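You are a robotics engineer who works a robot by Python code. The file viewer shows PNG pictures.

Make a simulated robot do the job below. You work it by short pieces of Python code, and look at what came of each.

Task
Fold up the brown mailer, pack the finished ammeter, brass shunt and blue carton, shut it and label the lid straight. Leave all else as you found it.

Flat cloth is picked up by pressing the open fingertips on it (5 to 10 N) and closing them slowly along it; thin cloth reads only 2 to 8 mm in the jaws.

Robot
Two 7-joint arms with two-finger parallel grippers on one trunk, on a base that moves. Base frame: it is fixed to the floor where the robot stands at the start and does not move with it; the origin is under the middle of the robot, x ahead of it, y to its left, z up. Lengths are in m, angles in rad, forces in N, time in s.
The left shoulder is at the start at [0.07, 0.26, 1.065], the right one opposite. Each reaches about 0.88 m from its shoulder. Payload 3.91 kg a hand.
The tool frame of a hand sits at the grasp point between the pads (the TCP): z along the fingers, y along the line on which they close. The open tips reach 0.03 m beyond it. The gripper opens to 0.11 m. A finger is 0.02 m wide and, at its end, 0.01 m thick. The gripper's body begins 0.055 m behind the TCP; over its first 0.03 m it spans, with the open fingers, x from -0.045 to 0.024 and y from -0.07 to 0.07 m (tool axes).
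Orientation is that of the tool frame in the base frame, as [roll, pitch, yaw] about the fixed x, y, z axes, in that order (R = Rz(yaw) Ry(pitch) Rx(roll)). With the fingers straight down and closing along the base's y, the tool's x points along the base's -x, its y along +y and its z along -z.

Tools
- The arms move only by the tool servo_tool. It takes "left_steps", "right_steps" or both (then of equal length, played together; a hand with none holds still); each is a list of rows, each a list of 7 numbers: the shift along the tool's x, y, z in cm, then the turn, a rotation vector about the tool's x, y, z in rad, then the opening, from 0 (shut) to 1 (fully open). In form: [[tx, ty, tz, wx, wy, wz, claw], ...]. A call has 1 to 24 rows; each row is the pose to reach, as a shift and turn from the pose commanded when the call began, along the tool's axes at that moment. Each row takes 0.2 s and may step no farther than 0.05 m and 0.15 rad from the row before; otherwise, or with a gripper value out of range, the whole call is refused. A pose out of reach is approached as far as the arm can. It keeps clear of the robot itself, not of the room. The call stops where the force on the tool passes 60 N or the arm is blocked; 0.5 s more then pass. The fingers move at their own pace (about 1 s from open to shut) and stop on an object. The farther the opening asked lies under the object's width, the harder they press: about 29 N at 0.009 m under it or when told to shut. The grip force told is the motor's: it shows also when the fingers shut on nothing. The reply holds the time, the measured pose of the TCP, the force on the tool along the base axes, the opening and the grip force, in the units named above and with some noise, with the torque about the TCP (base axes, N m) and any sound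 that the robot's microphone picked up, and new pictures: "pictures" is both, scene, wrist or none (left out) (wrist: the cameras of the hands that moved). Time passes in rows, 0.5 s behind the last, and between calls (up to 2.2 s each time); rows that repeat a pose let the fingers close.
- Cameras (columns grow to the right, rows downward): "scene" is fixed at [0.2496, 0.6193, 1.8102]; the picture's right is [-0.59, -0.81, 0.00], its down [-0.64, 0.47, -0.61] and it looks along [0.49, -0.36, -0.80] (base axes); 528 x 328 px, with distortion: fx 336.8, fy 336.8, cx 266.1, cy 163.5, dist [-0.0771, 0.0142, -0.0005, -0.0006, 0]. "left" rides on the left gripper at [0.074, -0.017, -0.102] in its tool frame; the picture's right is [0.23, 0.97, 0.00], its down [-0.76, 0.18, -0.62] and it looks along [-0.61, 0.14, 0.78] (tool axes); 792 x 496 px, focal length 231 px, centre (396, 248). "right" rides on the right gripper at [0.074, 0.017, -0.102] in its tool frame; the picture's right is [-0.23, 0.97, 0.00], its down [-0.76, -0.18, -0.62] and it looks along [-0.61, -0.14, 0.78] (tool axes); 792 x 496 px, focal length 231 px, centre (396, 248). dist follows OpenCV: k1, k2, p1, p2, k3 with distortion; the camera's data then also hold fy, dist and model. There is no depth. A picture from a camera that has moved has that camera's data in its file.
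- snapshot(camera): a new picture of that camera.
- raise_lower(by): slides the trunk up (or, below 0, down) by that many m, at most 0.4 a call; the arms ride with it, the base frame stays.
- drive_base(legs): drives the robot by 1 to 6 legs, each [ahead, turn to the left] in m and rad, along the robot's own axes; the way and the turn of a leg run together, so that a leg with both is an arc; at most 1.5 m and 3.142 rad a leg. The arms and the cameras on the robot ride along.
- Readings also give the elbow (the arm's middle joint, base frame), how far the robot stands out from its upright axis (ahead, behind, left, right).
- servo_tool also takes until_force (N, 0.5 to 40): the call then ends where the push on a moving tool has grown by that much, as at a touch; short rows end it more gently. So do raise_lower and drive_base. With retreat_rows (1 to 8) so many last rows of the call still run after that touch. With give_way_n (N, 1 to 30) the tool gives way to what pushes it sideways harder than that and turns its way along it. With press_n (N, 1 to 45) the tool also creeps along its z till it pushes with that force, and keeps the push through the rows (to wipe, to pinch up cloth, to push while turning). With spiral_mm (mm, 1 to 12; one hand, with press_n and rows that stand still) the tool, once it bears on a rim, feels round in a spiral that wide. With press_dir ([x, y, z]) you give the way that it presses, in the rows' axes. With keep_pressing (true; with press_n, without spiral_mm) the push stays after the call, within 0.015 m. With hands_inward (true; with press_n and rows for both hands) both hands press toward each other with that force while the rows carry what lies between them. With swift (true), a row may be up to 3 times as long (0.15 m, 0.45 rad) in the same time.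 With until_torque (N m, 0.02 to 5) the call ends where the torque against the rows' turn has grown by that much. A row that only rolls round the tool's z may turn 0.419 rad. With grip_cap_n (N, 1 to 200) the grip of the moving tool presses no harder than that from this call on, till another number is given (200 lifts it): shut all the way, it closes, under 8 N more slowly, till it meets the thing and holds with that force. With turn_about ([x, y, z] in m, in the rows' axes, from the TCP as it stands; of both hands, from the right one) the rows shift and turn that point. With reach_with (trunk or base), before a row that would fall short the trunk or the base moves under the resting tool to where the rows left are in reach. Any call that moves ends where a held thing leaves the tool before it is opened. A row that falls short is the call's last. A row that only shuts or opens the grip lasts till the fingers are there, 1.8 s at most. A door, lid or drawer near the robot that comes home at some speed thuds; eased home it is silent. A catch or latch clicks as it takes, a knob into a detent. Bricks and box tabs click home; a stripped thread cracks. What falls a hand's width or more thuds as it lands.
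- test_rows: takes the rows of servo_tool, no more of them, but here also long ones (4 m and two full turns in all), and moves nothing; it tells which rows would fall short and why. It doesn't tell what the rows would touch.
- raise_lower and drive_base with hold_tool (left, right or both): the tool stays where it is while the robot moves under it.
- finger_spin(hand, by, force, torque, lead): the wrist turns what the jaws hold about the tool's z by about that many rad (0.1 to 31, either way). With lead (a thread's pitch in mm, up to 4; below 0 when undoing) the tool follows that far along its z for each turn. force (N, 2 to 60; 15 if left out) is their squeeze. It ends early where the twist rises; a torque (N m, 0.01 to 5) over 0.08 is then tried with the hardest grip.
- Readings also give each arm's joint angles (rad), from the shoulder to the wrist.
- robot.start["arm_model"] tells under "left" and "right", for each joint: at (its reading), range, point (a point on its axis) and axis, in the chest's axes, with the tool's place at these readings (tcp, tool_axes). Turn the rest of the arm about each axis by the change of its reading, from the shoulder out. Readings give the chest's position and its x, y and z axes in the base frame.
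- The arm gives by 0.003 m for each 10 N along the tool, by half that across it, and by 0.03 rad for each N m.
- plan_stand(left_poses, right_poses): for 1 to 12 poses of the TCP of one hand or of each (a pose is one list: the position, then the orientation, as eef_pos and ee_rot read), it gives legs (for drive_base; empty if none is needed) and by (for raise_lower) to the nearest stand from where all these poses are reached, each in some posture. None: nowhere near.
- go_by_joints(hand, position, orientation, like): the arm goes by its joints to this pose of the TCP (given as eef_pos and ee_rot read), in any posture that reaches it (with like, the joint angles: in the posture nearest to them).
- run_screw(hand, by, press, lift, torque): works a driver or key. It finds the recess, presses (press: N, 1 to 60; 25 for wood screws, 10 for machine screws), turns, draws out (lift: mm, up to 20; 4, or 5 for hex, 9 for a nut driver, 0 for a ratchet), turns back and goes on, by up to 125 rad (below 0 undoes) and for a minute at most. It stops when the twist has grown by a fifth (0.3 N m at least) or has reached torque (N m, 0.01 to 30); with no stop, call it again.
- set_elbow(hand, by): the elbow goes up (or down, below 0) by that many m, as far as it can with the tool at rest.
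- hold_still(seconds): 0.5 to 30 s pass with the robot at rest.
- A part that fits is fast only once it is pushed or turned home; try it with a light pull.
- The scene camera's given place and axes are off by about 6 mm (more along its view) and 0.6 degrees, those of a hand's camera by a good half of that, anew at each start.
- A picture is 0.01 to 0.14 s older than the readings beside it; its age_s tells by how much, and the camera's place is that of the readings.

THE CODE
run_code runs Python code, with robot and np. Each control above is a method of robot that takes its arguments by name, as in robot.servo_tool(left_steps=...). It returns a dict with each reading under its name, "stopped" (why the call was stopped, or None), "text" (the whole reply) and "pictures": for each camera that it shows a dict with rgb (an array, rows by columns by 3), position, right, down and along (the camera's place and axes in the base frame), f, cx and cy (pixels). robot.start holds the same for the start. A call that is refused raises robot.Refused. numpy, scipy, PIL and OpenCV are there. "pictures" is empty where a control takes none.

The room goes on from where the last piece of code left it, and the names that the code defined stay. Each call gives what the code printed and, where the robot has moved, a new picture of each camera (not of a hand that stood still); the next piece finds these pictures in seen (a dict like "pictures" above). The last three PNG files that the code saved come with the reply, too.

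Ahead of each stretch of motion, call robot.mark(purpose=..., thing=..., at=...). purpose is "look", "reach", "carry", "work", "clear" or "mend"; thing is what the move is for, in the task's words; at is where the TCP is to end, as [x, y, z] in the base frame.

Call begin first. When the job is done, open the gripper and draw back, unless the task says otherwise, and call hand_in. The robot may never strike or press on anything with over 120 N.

Request:
begin()

```text
The code runs in /workdir/runs/start0.
clock: 0.0
left_eef_pos: [0.3853, 0.5028, 1.0497]
left_ee_rot: [-3.141, 0.001, 3.141]
left_wrist_force: [-0.1, -0.7, -0.3]
left_moment: [-0.02, -0.02, 0.04]
left_width: 0.1099
left_gripper_force: 0.1
left_joint angles: [-0.119, 2.367, 0.164, 1.918, -1.237, 0.728, 2.164]
left_elbow: [0.1319, 0.5216, 1.3354]
right_eef_pos: [0.556, -0.4136, 1.058]
right_ee_rot: [-3.141, 0.0, -3.141]
right_wrist_force: [-0.1, 0.3, 0.1]
right_moment: [-0.01, -0.01, 0.01]
right_width: 0.1097
right_gripper_force: 0.0
right_joint angles: [2.276, -0.098, 1.998, 1.306, 1.461, 0.763, -2.665]
right_elbow: [0.3695, -0.2498, 1.302]
trunk travel left (down, up): [-0.575, 0.365]
robot x, y, heading: [-0.0026, 0.0009, 0.004]
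stands out: [0.61, 0.284, 0.602, 0.496]
chest position: [0.0005, 0.0001, 1.0656]
chest axes: [[1.0, 0.0, -0.0002], [0.0, 1.0, -0.0001], [0.0002, 0.0001, 1.0]]
at 0 s; pictures: scene, right, left
```

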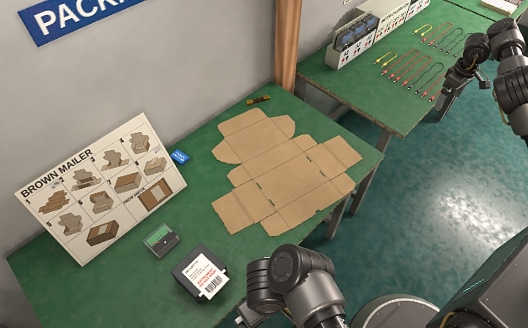

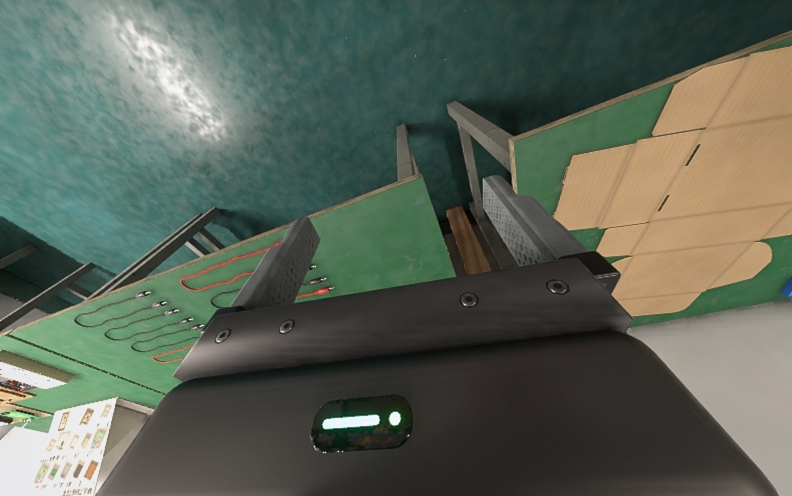

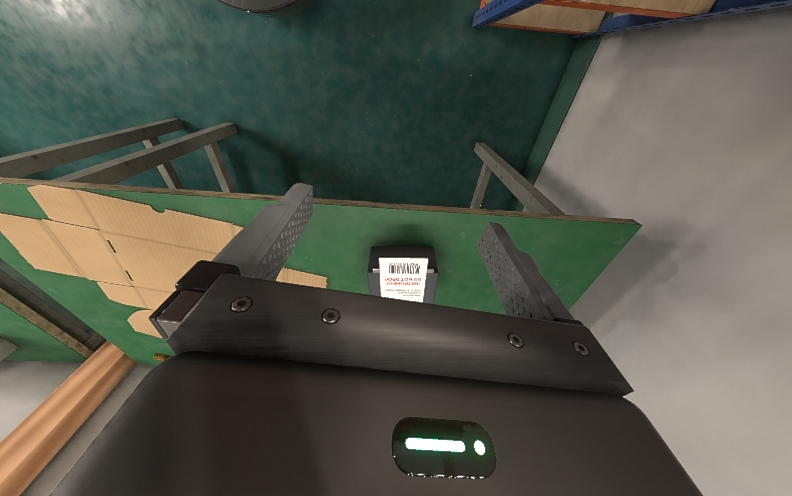

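```python
from PIL import Image
import cv2
print(robot.start.keys())
P=robot.start['pictures']
for k,v in P.items():
    print(k,{a:(b if a!='rgb' else b.shape) for a,b in v.items()})
def up(img,box,s,name):
    x0,y0,x1,y1=box
    im=Image.fromarray(img[y0:y1,x0:x1]).resize((int((x1-x0)*s),int((y1-y0)*s)),Image.LANCZOS); im.save(name)
up(P['scene']['rgb'],(0,100,200,280),6,'a.png')
up(P['scene']['rgb'],(130,70,400,320),4,'b.png')
print(robot.start['arm_model'])
print(robot.start['text'])
```

```text
dict_keys(['stopped', 'text', 'clock', 'left_eef_pos', 'left_ee_rot', 'left_wrist_force', 'left_moment', 'left_width', 'left_gripper_force', 'left_joint angles', 'left_elbow', 'right_eef_pos', 'right_ee_rot', 'right_wrist_force', 'right_moment', 'right_width', 'right_gripper_force', 'right_joint angles', 'right_elbow', 'trunk travel left (down, up)', 'robot x, y, heading', 'stands out', 'chest position', 'chest axes', 'pictures', 'arm_model'])
scene {'position': array([0.2496, 0.6193, 1.8102]), 'right': array([-0.5903, -0.8072,  0.    ]), 'down': array([-0.6422,  0.4696, -0.6059]), 'along': array([ 0.4891, -0.3576, -0.7955]), 'f': 336.8, 'cx': 266.1, 'cy': 163.5, 'fy': 336.8, 'dist': array([-0.0771,  0.0142, -0.0005, -0.0006,  0.    ]), 'model': 'radial', 'age_s': 0.122, 'rgb': (328, 528, 3)}
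right {'position': array([ 0.4814, -0.396 ,  1.1591]), 'right': array([2.266e-01, 9.739e-01, 1.000e-04]), 'down': array([ 0.7616, -0.1774,  0.6233]), 'along': array([ 0.6071, -0.1412, -0.782 ]), 'f': 230.9, 'cx': 396.0, 'cy': 248.0, 'age_s': 0.109, 'rgb': (496, 792, 3)}
left {'position': array([0.3111, 0.4845, 1.1507]), 'right': array([-0.2272,  0.9739, -0.0014]), 'down': array([0.761 , 0.1784, 0.6237]), 'along': array([ 0.6077,  0.1407, -0.7816]), 'f': 230.9, 'cx': 396.0, 'cy': 248.0, 'age_s': 0.131, 'rgb': (496, 792, 3)}
{'left': {'at': [-0.11868, 2.36579, 0.16476, 1.91812, -1.23779, 0.72815, 2.16438], 'range': [[-1.15192, 2.96706], [-0.40143, 2.56563], [-2.56563, 2.56563], [0.03491, 2.51327], [-1.46608, 1.46608], [-2.00713, 2.00713], [-3.00197, 3.00197]], 'point': [[0.0698, 0.1877, 0.0001], [0.0698, 0.26, 0.0001], [0.0794, 0.3395, 0.0806], [0.1326, 0.5214, 0.2683], [0.3556, 0.4597, 0.2323], [0.3844, 0.5025, 0.1745], [0.3845, 0.5025, 0.1195]], 'axis': [[0.0, -1.0, -0.0001], [0.993, 0.0, -0.1182], [-0.0844, -0.7002, -0.7089], [0.0811, 0.7043, -0.7053], [-0.4175, -0.6185, -0.6657], [-0.8288, 0.5595, -0.0001], [-0.0002, -0.0001, 1.0]], 'slides': [False, False, False, False, False, False, False], 'tcp': [0.3845, 0.5025, -0.0155], 'tool_axes': [[-1.0, 0.0002, -0.0002], [0.0002, 1.0, 0.0001], [0.0002, 0.0001, -1.0]]}, 'right': {'at': [2.27626, -0.09791, 1.99893, 1.30498, 1.45997, 0.76201, -2.66459], 'range': [[-1.15192, 2.96706], [-0.40143, 2.56563], [-2.56563, 2.56563], [0.03491, 2.51327], [-1.46608, 1.46608], [-2.00713, 2.00713], [-3.00197, 3.00197]], 'point': [[0.0698, -0.1879, 0.0001], [0.0698, -0.2603, 0.0001], [0.1558, -0.2492, 0.0733], [0.367, -0.2514, 0.2362], [0.5085, -0.4378, 0.2391], [0.5561, -0.4133, 0.1831], [0.5561, -0.4132, 0.1281]], 'axis': [[0.0, -1.0, -0.0001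], [0.6485, 0.0001, -0.7612], [0.7576, 0.0977, 0.6454], [0.559, 0.4133, -0.7188], [0.6425, 0.3321, 0.6906], [-0.4591, 0.8884, -0.0001], [0.0003, 0.0001, -1.0]], 'slides': [False, False, False, False, False, False, False], 'tcp': [0.5561, -0.4132, -0.0069], 'tool_axes': [[-1.0, 0.0, -0.0003], [0.0, 1.0, 0.0001], [0.0003, 0.0001, -1.0]]}}
clock: 0.0
left_eef_pos: [0.3853, 0.5028, 1.0497]
left_ee_rot: [-3.141, 0.001, 3.141]
left_wrist_force: [-0.1, -0.7, -0.3]
left_moment: [-0.02, -0.02, 0.04]
left_width: 0.1099
left_gripper_force: 0.1
left_joint angles: [-0.119, 2.367, 0.164, 1.918, -1.237, 0.728, 2.164]
left_elbow: [0.1319, 0.5216, 1.3354]
right_eef_pos: [0.556, -0.4136, 1.058]
right_ee_rot: [-3.141, 0.0, -3.141]
right_wrist_force: [-0.1, 0.3, 0.1]
right_moment: [-0.01, -0.01, 0.01]
right_width: 0.1097
right_gripper_force: 0.0
right_joint angles: [2.276, -0.098, 1.998, 1.306, 1.461, 0.763, -2.665]
right_elbow: [0.3695, -0.2498, 1.302]
trunk travel left (down, up): [-0.575, 0.365]
robot x, y, heading: [-0.0026, 0.0009, 0.004]
stands out: [0.61, 0.284, 0.602, 0.496]
chest position: [0.0005, 0.0001, 1.0656]
chest axes: [[1.0, 0.0, -0.0002], [0.0, 1.0, -0.0001], [0.0002, 0.0001, 1.0]]
at 0 s; pictures: a.png, b.png
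```

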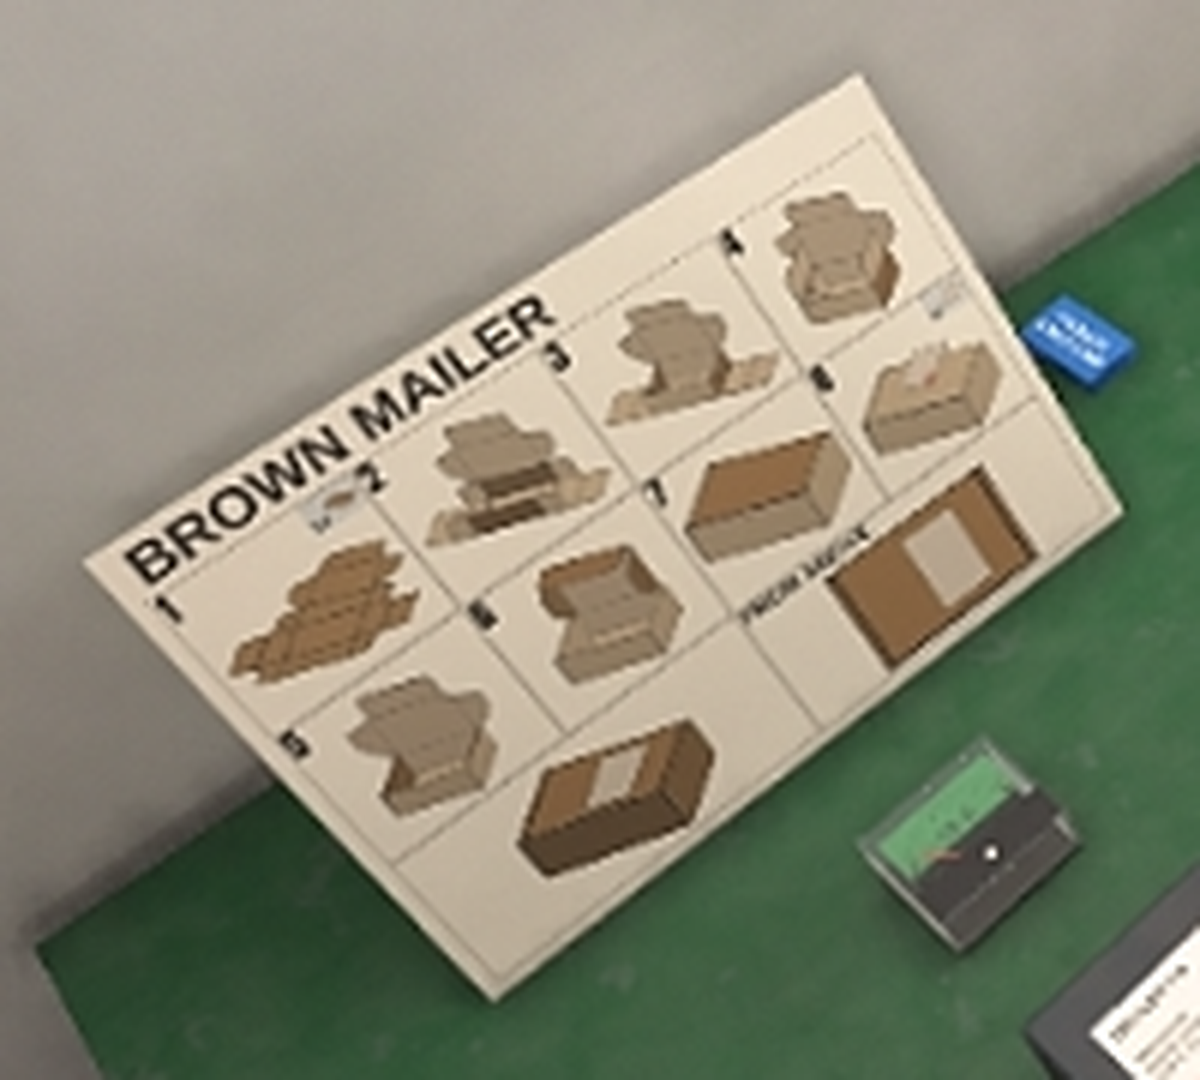

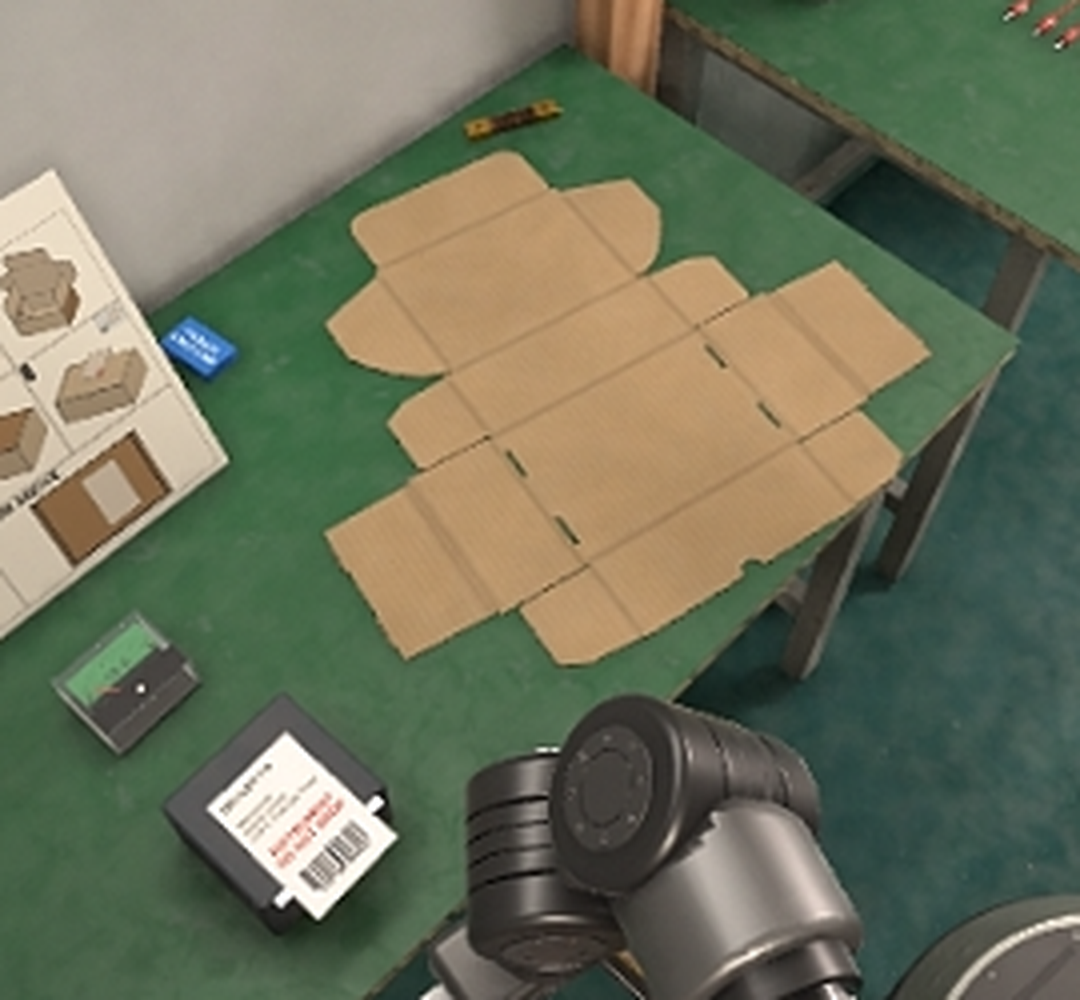

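```python
def avg(cam,n=8):
    ims=[];
    for i in range(n):
        r=robot.snapshot(camera=cam); p=r['pictures'][cam]; ims.append(p['rgb'].astype(np.float32))
    p=dict(p); p['rgb']=np.clip(np.mean(ims,0),0,255).astype(np.uint8); return p
S0=avg('scene',10); L0=avg('left',4); R0=avg('right',4)
r=robot.snapshot(camera='scene'); print(r['text'])
# rectify card
src=np.float32([[13.9,193.3],[143.3,111.7],[187.5,185.2],[82.4,266.8]])
H=cv2.getPerspectiveTransform(src-0.5,np.float32([[0,0],[1400,0],[1400,1000],[0,1000]]))
Image.fromarray(cv2.warpPerspective(S0['rgb'],H,(1400,1000),flags=cv2.INTER_LANCZOS4)).save('a.png')
up(R0['rgb'],(492,20,792,340),4,'b.png')
up(L0['rgb'],(0,160,460,380),3,'c.png')
```

```text
taken
at 0 s; pictures: a.png, b.png, c.png
```

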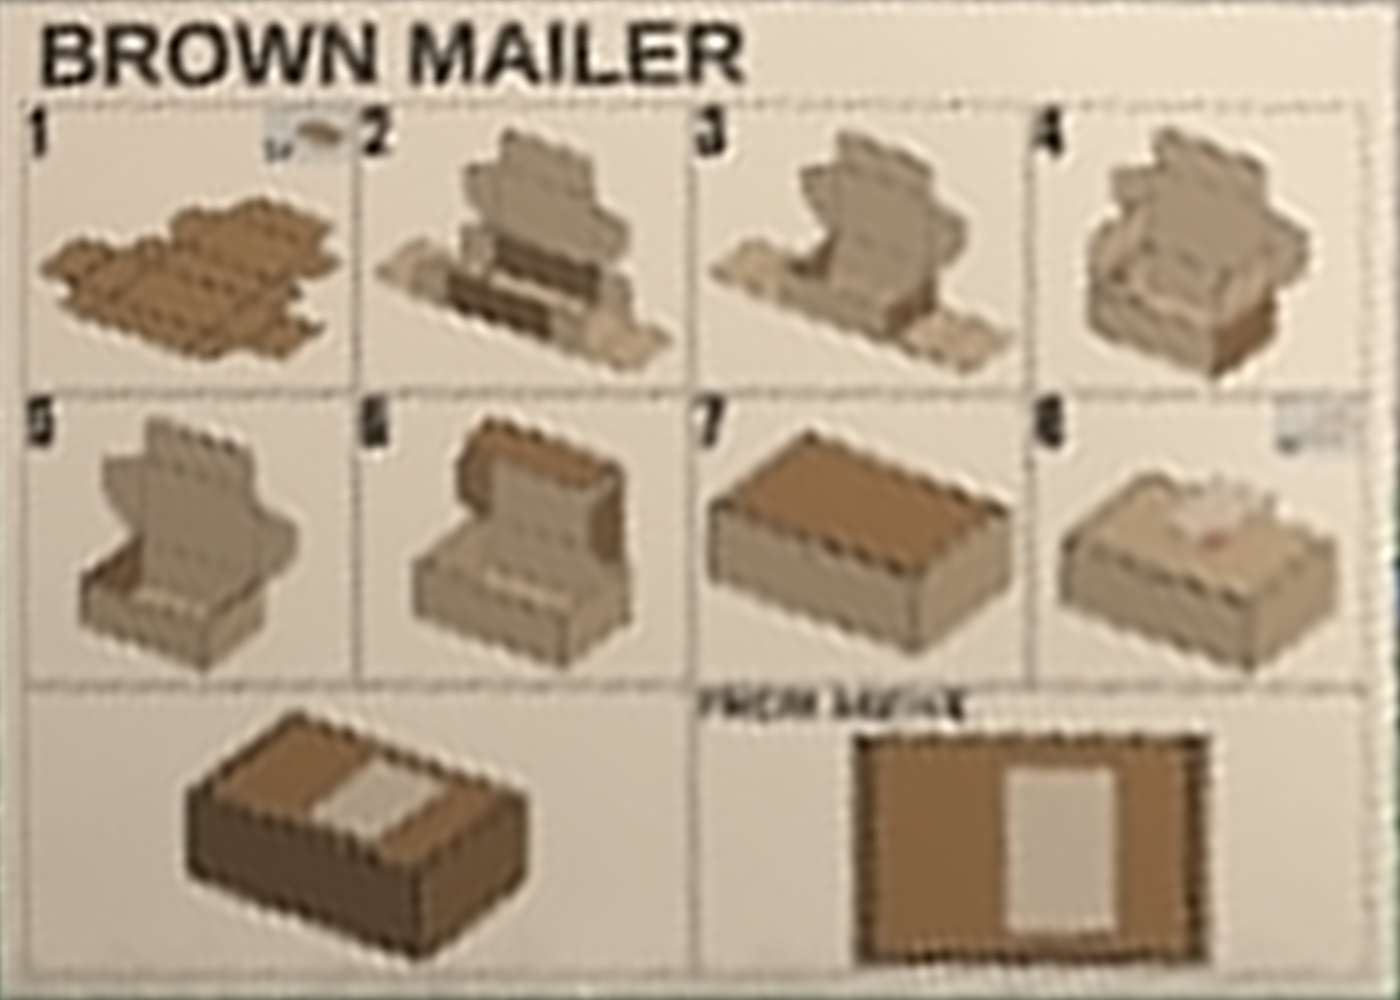

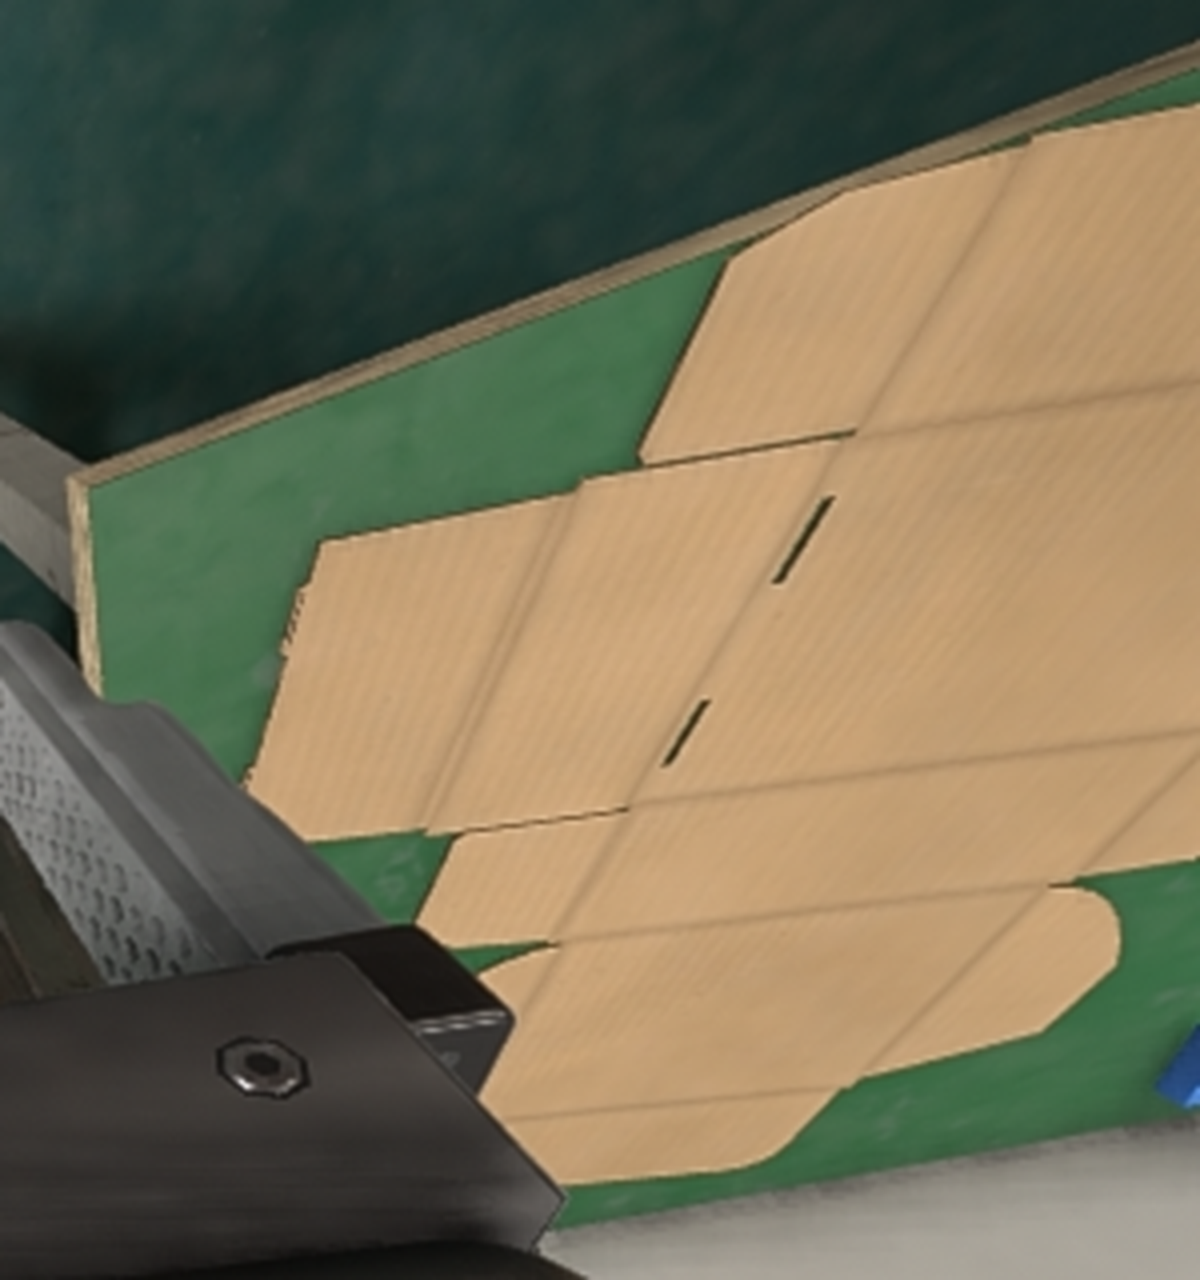

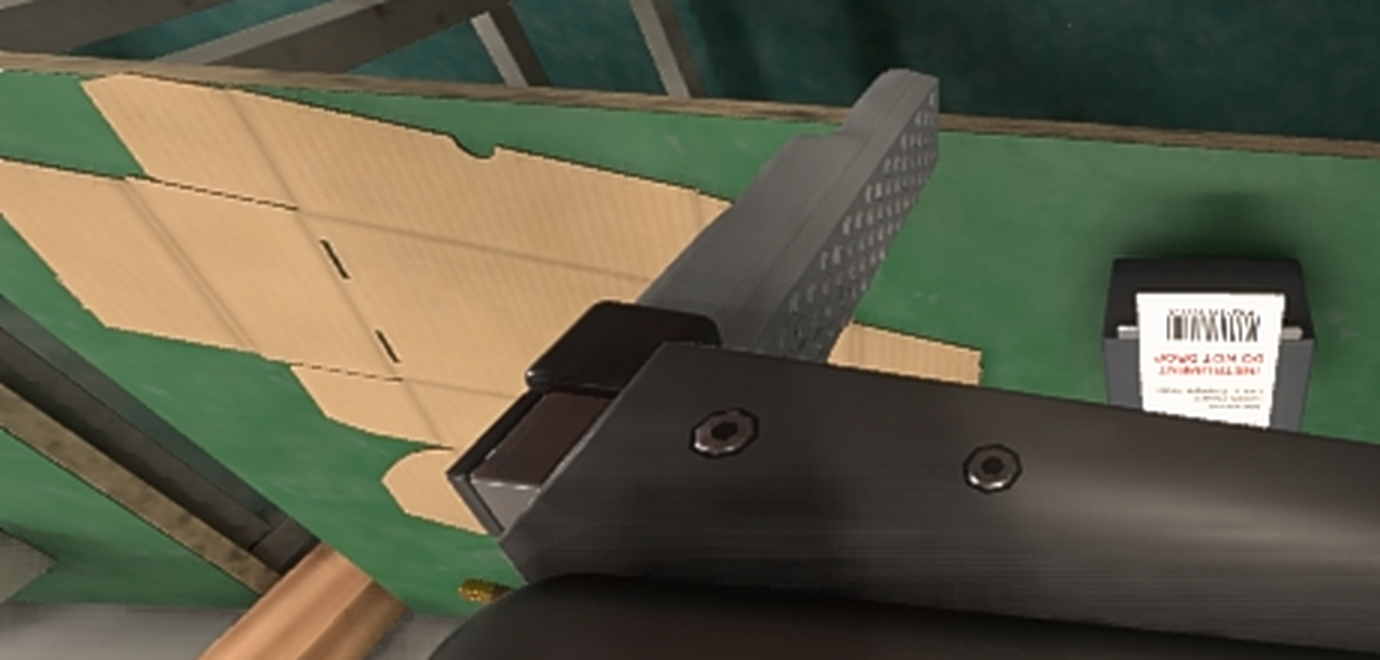

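```python
from scipy.spatial.transform import Rotation as Rot
def ray(p,u,v):
    x=(u-p['cx'])/p['f']; y=(v-p['cy'])/p.get('fy',p['f'])
    if 'dist' in p:
        q=cv2.undistortPoints(np.array([[[x,y]]],float),np.eye(3),np.array(p['dist'],float))[0,0]; x,y=q
    d=np.array(p['along'])+x*np.array(p['right'])+y*np.array(p['down'])
    return np.array(p['position'],float),d/np.linalg.norm(d)
def proj(p,X):
    X=np.atleast_2d(X)-p['position']
    z=X@p['along']; x=X@p['right']/z; y=X@p['down']/z
    if 'dist' in p:
        k1,k2,p1,p2,k3=p['dist']; r2=x*x+y*y; g=1+k1*r2+k2*r2*r2+k3*r2**3
        x,y=x*g+2*p1*x*y+p2*(r2+2*x*x), y*g+p1*(r2+2*y*y)+2*p2*x*y
    return np.stack([x*p['f']+p['cx'],y*p.get('fy',p['f'])+p['cy']],-1)
def tri(obs):
    A=np.zeros((3,3));b=np.zeros(3);rs=[]
    for p,u,v in obs:
        o,d=ray(p,u,v);M=np.eye(3)-np.outer(d,d);A+=M;b+=M@o;rs.append((o,M))
    X=np.linalg.solve(A,b); return X,[round(float(np.linalg.norm(M@(X-o))),4) for o,M in rs]
def onz(p,u,v,z):
    o,d=ray(p,u,v); return o+d*(z-o[2])/d[2]
np.set_printoptions(precision=4,suppress=True,linewidth=160)
s=lambda u,v:(S0,130+u/4,70+v/4); rr=lambda u,v:(R0,492+u/4,20+v/4); ll=lambda u,v:(L0,u/3,160+v/3)
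for o in [[s(770,414),rr(805,540),ll(336,260)],[s(716,356),rr(688,733),ll(388,346)],[s(1018,345),rr(70,480)],[s(931,353),rr(322,541)],[s(836,261),ll(106,325)],[s(327,325),rr(1043,1030)]]:
    print(tri(o), [tri([o[i],o[j]])[0] for i in range(len(o)) for j in range(i)] if len(o)==3 else '')
```

```text
(array([0.6994, 0.0221, 0.8014]), [0.0103, 0.0113, 0.0056]) [array([0.7011, 0.025 , 0.7957]), array([0.7027, 0.0243, 0.8068]), array([0.6934, 0.0188, 0.8025])]
(array([0.7812, 0.0178, 0.801 ]), [0.0099, 0.0103, 0.0061]) [array([0.7842, 0.0212, 0.7948]), array([0.7846, 0.0186, 0.8052]), array([0.7747, 0.0145, 0.8023])]
(array([ 0.6243, -0.2435,  0.775 ]), [0.0126, 0.0126]) 
(array([ 0.6633, -0.1526,  0.7908]), [0.0115, 0.0115]) 
(array([ 0.8025, -0.1555,  0.8085]), [0.0068, 0.0068]) 
(array([1.0372, 0.3025, 0.797 ]), [0.0071, 0.0071])
at 0 s; pictures: none, as the robot has not moved
```

```python
def ortho(p,z,xr=(0.45,1.25),yr=(-0.3,0.9),res=0.001,grid=0.05,name=None):
    xs=np.arange(xr[1],xr[0],-res); ys=np.arange(yr[1],yr[0],-res)
    Y,X=np.meshgrid(ys,xs); Pn=np.stack([X.ravel(),Y.ravel(),np.full(X.size,z)],1)
    uv=proj(p,Pn).reshape(len(xs),len(ys),2).astype(np.float32)-0.5
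    bad=((Pn-p['position'])@p['along']).reshape(X.shape)<0.01
    im=cv2.remap(p['rgb'],uv[...,0],uv[...,1],cv2.INTER_CUBIC); im[bad]=0
    if grid:
        for x in np.arange(np.ceil(xr[0]/grid)*grid,xr[1],grid):
            r_=int(round((xr[1]-x)/res)); 
            cv2.putText(im,'%.2f'%x,(0,r_-2),0,0.4,(255,255,0),1)
            for y in np.arange(np.ceil(yr[0]/grid)*grid,yr[1],grid):
                c=int(round((yr[1]-y)/res)); cv2.drawMarker(im,(c,r_),(0,255,255),cv2.MARKER_CROSS,5,1)
        for y in np.arange(np.ceil(yr[0]/grid)*grid,yr[1],grid):
            c=int(round((yr[1]-y)/res)); cv2.putText(im,'%.2f'%y,(c-14,12),0,0.4,(255,255,0),1)
    if name: Image.fromarray(im).save(name)
    return im
ortho(S0,0.80,name='a.png'); ortho(R0,0.80,name='b.png'); ortho(L0,0.80,name='c.png');
```

```text
at 0 s; pictures: a.png, b.png, c.png
```

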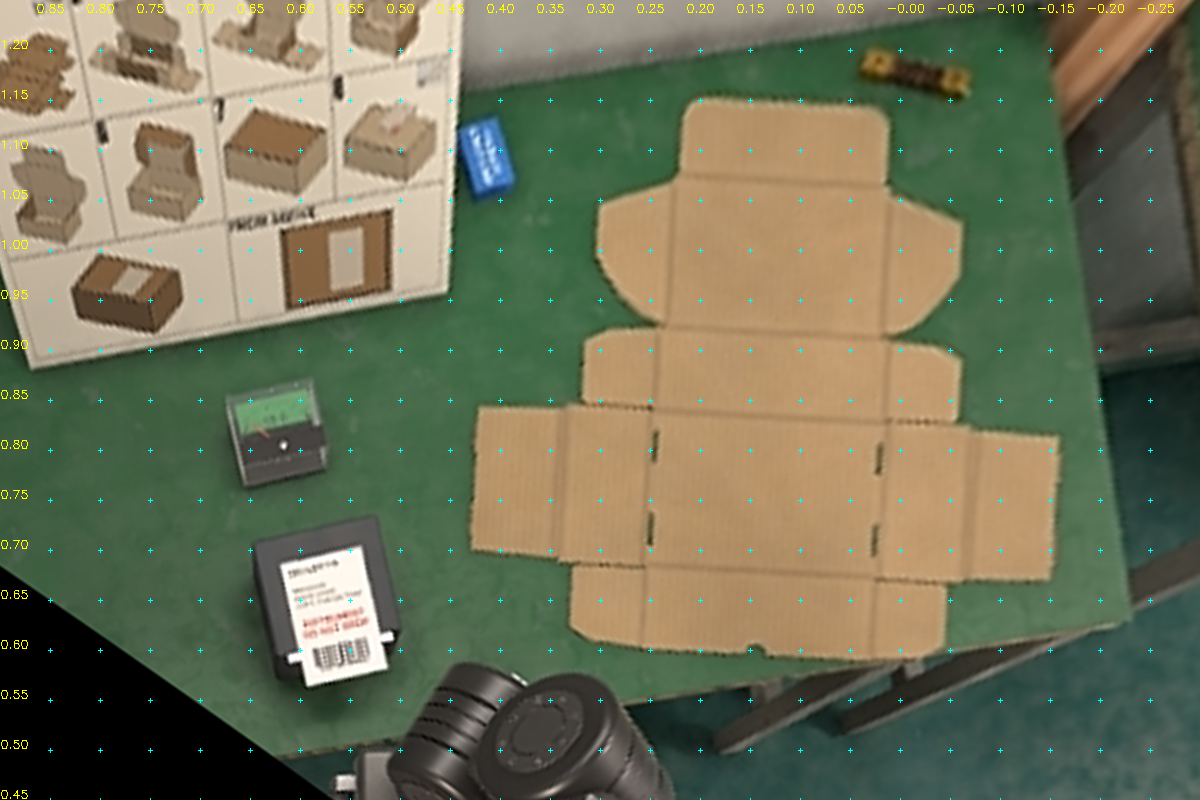

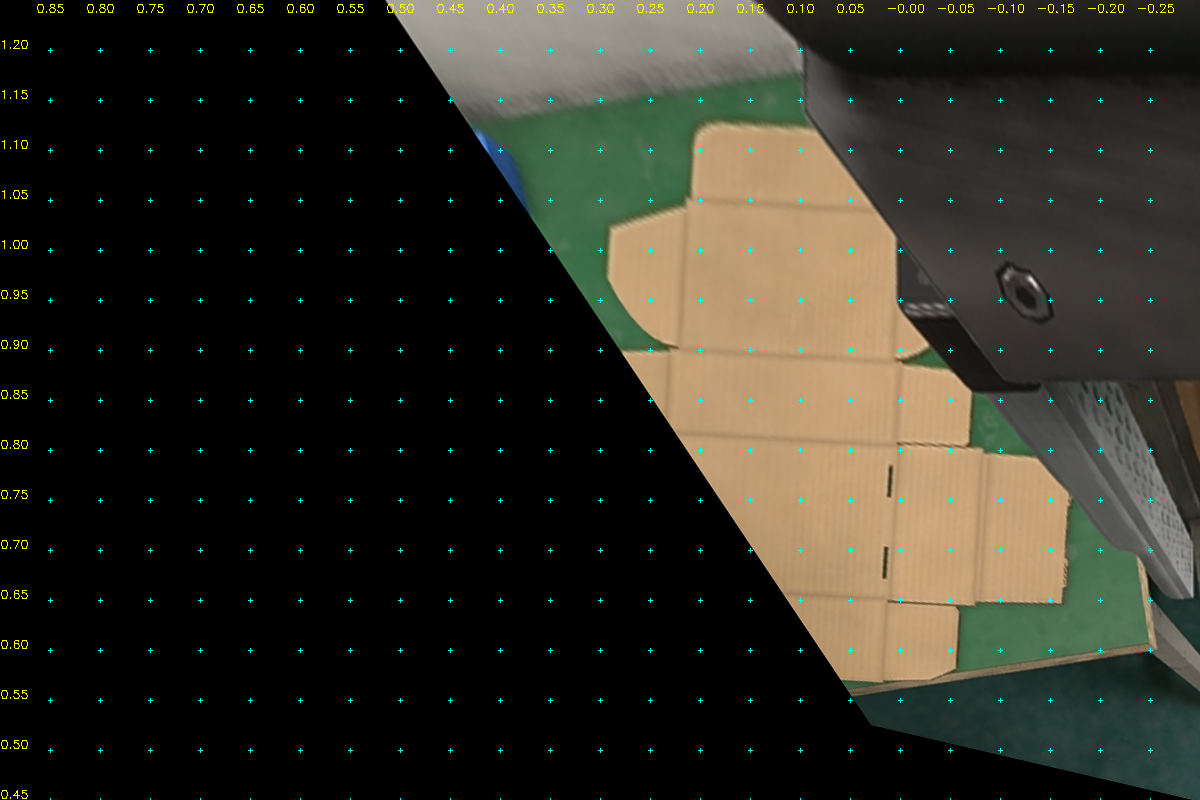

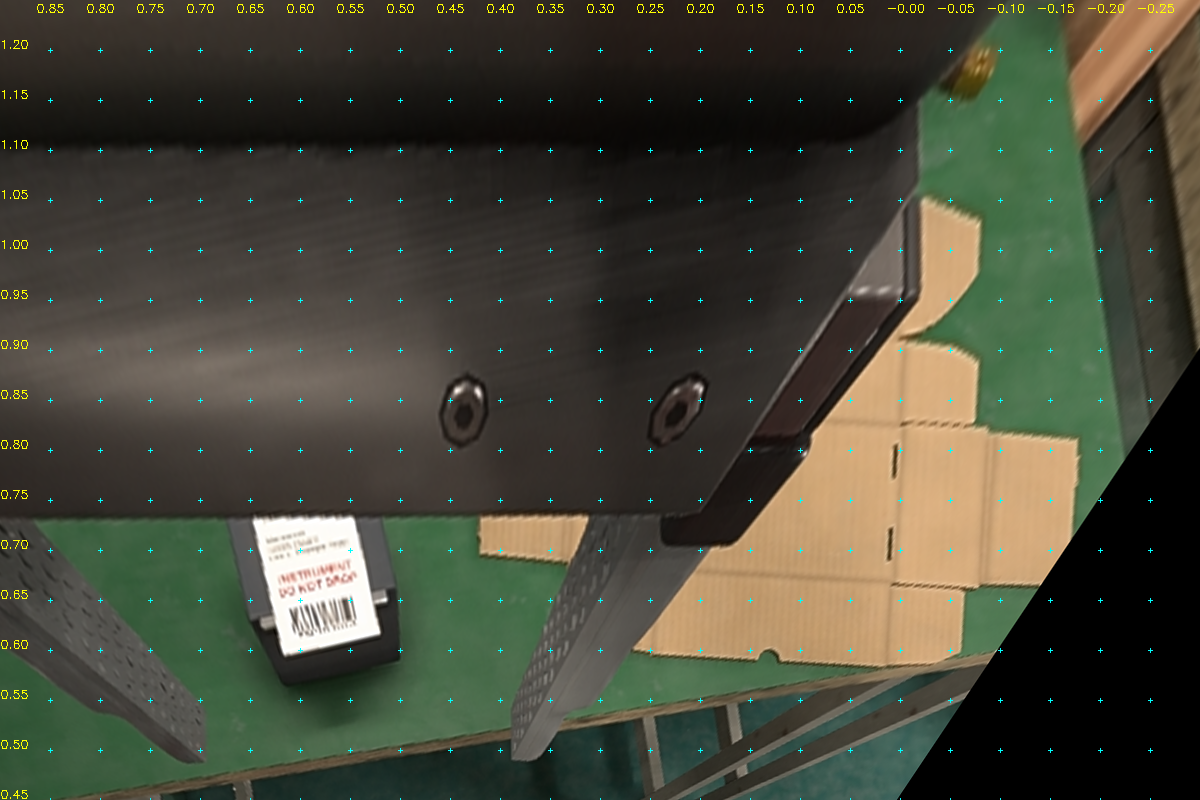

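```python
up(S0['rgb'],(0,0,528,328),3,'a.png')
for z in (0.1,0.2,0.3): print(z,onz(L0,262,15,z),onz(L0,220,0,z),onz(L0,302,0,z), onz(S0,395,294,z))
AM=robot.start['arm_model']
def fk(h,q,chest=np.zeros(3),Rc=np.eye(3)):
    m=AM[h]; R=np.eye(3); t=np.zeros(3); pts=[];axs=[]
    for i in range(7):
        a=R@np.array(m['axis'][i]); p=R@np.array(m['point'][i])+t
        pts.append(p);axs.append(a)
        Q=Rot.from_rotvec(a/np.linalg.norm(a)*(q[i]-m['at'][i])).as_matrix()
        R=Q@R; t=Q@(t-p)+p
    P_=R@np.array(m['tcp'])+t; T=R@np.array(m['tool_axes']).T
    return Rc@P_+chest,Rc@T,np.array(pts)@Rc.T+chest,np.array(axs)@Rc.T
def ik(h,p,R,q0,chest,Rc,it=60,mid=0.15):
    rg=np.array(AM[h]['range']); q=np.array(q0,float); c=rg.mean(1); w=(rg[:,1]-rg[:,0])/2
    for k in range(it):
        P_,T,pts,axs=fk(h,q,chest,Rc)
        e=np.r_[p-P_,0.3*Rot.from_matrix(R@T.T).as_rotvec()]
        J=np.vstack([np.cross(axs,P_-pts).T,0.3*axs.T])
        Jp=J.T@np.linalg.inv(J@J.T+1e-4*np.eye(6))
        g=-((q-c)/w)**5*(mid if k<it-10 else 0)
        dq=Jp@e+(np.eye(7)-Jp@J)@g
        dq*=min(1,0.3/np.abs(dq).max()); q=np.clip(q+dq,rg[:,0]+0.01,rg[:,1]-0.01)
    return q,np.linalg.norm(e),np.min(np.minimum(q-rg[:,0],rg[:,1]-q)),pts
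def Rz(a): return Rot.from_rotvec([0,0,a]).as_matrix()
def Rx(a): return Rot.from_rotvec([a,0,0]).as_matrix()
def Ry(a): return Rot.from_rotvec([0,a,0]).as_matrix()
DOWN=np.diag([-1.,1,-1]); d2r=np.pi/180
q0={h:np.array(robot.start[h+'_joint angles']) for h in('left','right')}
keys=[('left','front0',(0.57,0.19,0.83),DOWN),('left','front1',(0.70,0.19,0.89),DOWN),
('left','ear',(0.86,0.29,0.83),DOWN),('left','earup',(0.77,0.24,0.87),Ry(-30*d2r)@DOWN),('left','side',(0.76,0.40,0.83),DOWN),('left','roll',(0.76,0.24,0.98),DOWN),
('right','hold',(0.76,0.06,0.83),Rx(30*d2r)@DOWN),('right','side',(0.73,-0.15,0.83),DOWN),('right','roll',(0.73,0.0,0.98),DOWN),('right','in',(0.73,0.01,0.84),DOWN),('right','ear',(0.85,-0.09,0.87),DOWN)]
for bx,by,hd in[(0.22,0.04,0.165),(0.27,0.05,0.165)]:
  for dz in(0,0.12,0.24):
    print(bx,dz,end=': ')
    for h,n,p,R in keys:
        q,e,m,pts=ik(h,np.array(p),R,q0[h],np.array([bx,by,1.0656+dz]),Rz(hd))
        print(f"{h[0]}{n} {e:.3f}/{m:.2f}",end=' | ')
    print()
```

```text
0.1 [0.29   0.0341 0.1   ] [ 0.2847 -0.0901  0.1   ] [0.2263 0.1605 0.1   ] [ 0.2541 -0.1858  0.1   ]
0.2 [0.292  0.0769 0.2   ] [ 0.2872 -0.0354  0.2   ] [0.2343 0.1914 0.2   ] [ 0.2538 -0.1387  0.2   ]
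0.3 [0.294  0.1198 0.3   ] [0.2897 0.0192 0.3   ] [0.2424 0.2222 0.3   ] [ 0.2535 -0.0916  0.3   ]
0.22 0: lfront0 0.135/0.01 | lfront1 0.173/0.01 | lear 0.260/0.01 | learup 0.141/0.01 | lside 0.075/0.01 | lroll 0.183/0.01 | rhold 0.076/0.01 | rside 0.013/0.01 | rroll 0.128/0.01 | rin 0.175/0.01 | rear 0.024/0.01 | 
0.22 0.12: lfront0 0.216/0.01 | lfront1 0.220/0.01 | lear 0.316/0.01 | learup 0.222/0.01 | lside 0.158/0.01 | lroll 0.186/0.01 | rhold 0.069/0.01 | rside 0.017/0.01 | rroll 0.160/0.01 | rin 0.192/0.01 | rear 0.036/0.01 | 
0.22 0.24: lfront0 0.341/0.01 | lfront1 0.312/0.01 | lear 0.409/0.01 | learup 0.340/0.01 | lside 0.282/0.01 | lroll 0.241/0.01 | rhold 0.042/0.01 | rside 0.032/0.01 | rroll 0.179/0.01 | rin 0.182/0.01 | rear 0.035/0.01 | 
0.27 0: lfront0 0.161/0.01 | lfront1 0.140/0.01 | lear 0.211/0.01 | learup 0.124/0.01 | lside 0.029/0.01 | lroll 0.148/0.01 | rhold 0.097/0.01 | rside 0.009/0.01 | rroll 0.146/0.01 | rin 0.193/0.01 | rear 0.026/0.01 | 
0.27 0.12: lfront0 0.224/0.01 | lfront1 0.198/0.01 | lear 0.273/0.01 | learup 0.213/0.01 | lside 0.120/0.01 | lroll 0.157/0.01 | rhold 0.095/0.01 | rside 0.011/0.01 | rroll 0.177/0.01 | rin 0.218/0.01 | rear 0.031/0.01 | 
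0.27 0.24: lfront0 0.349/0.01 | lfront1 0.299/0.01 | lear 0.373/0.01 | learup 0.347/0.01 | lside 0.252/0.01 | lroll 0.217/0.01 | rhold 0.068/0.01 | rside 0.020/0.01 | rroll 0.202/0.01 | rin 0.222/0.01 | rear 0.048/0.01 |
at 0 s; pictures: a.png
```

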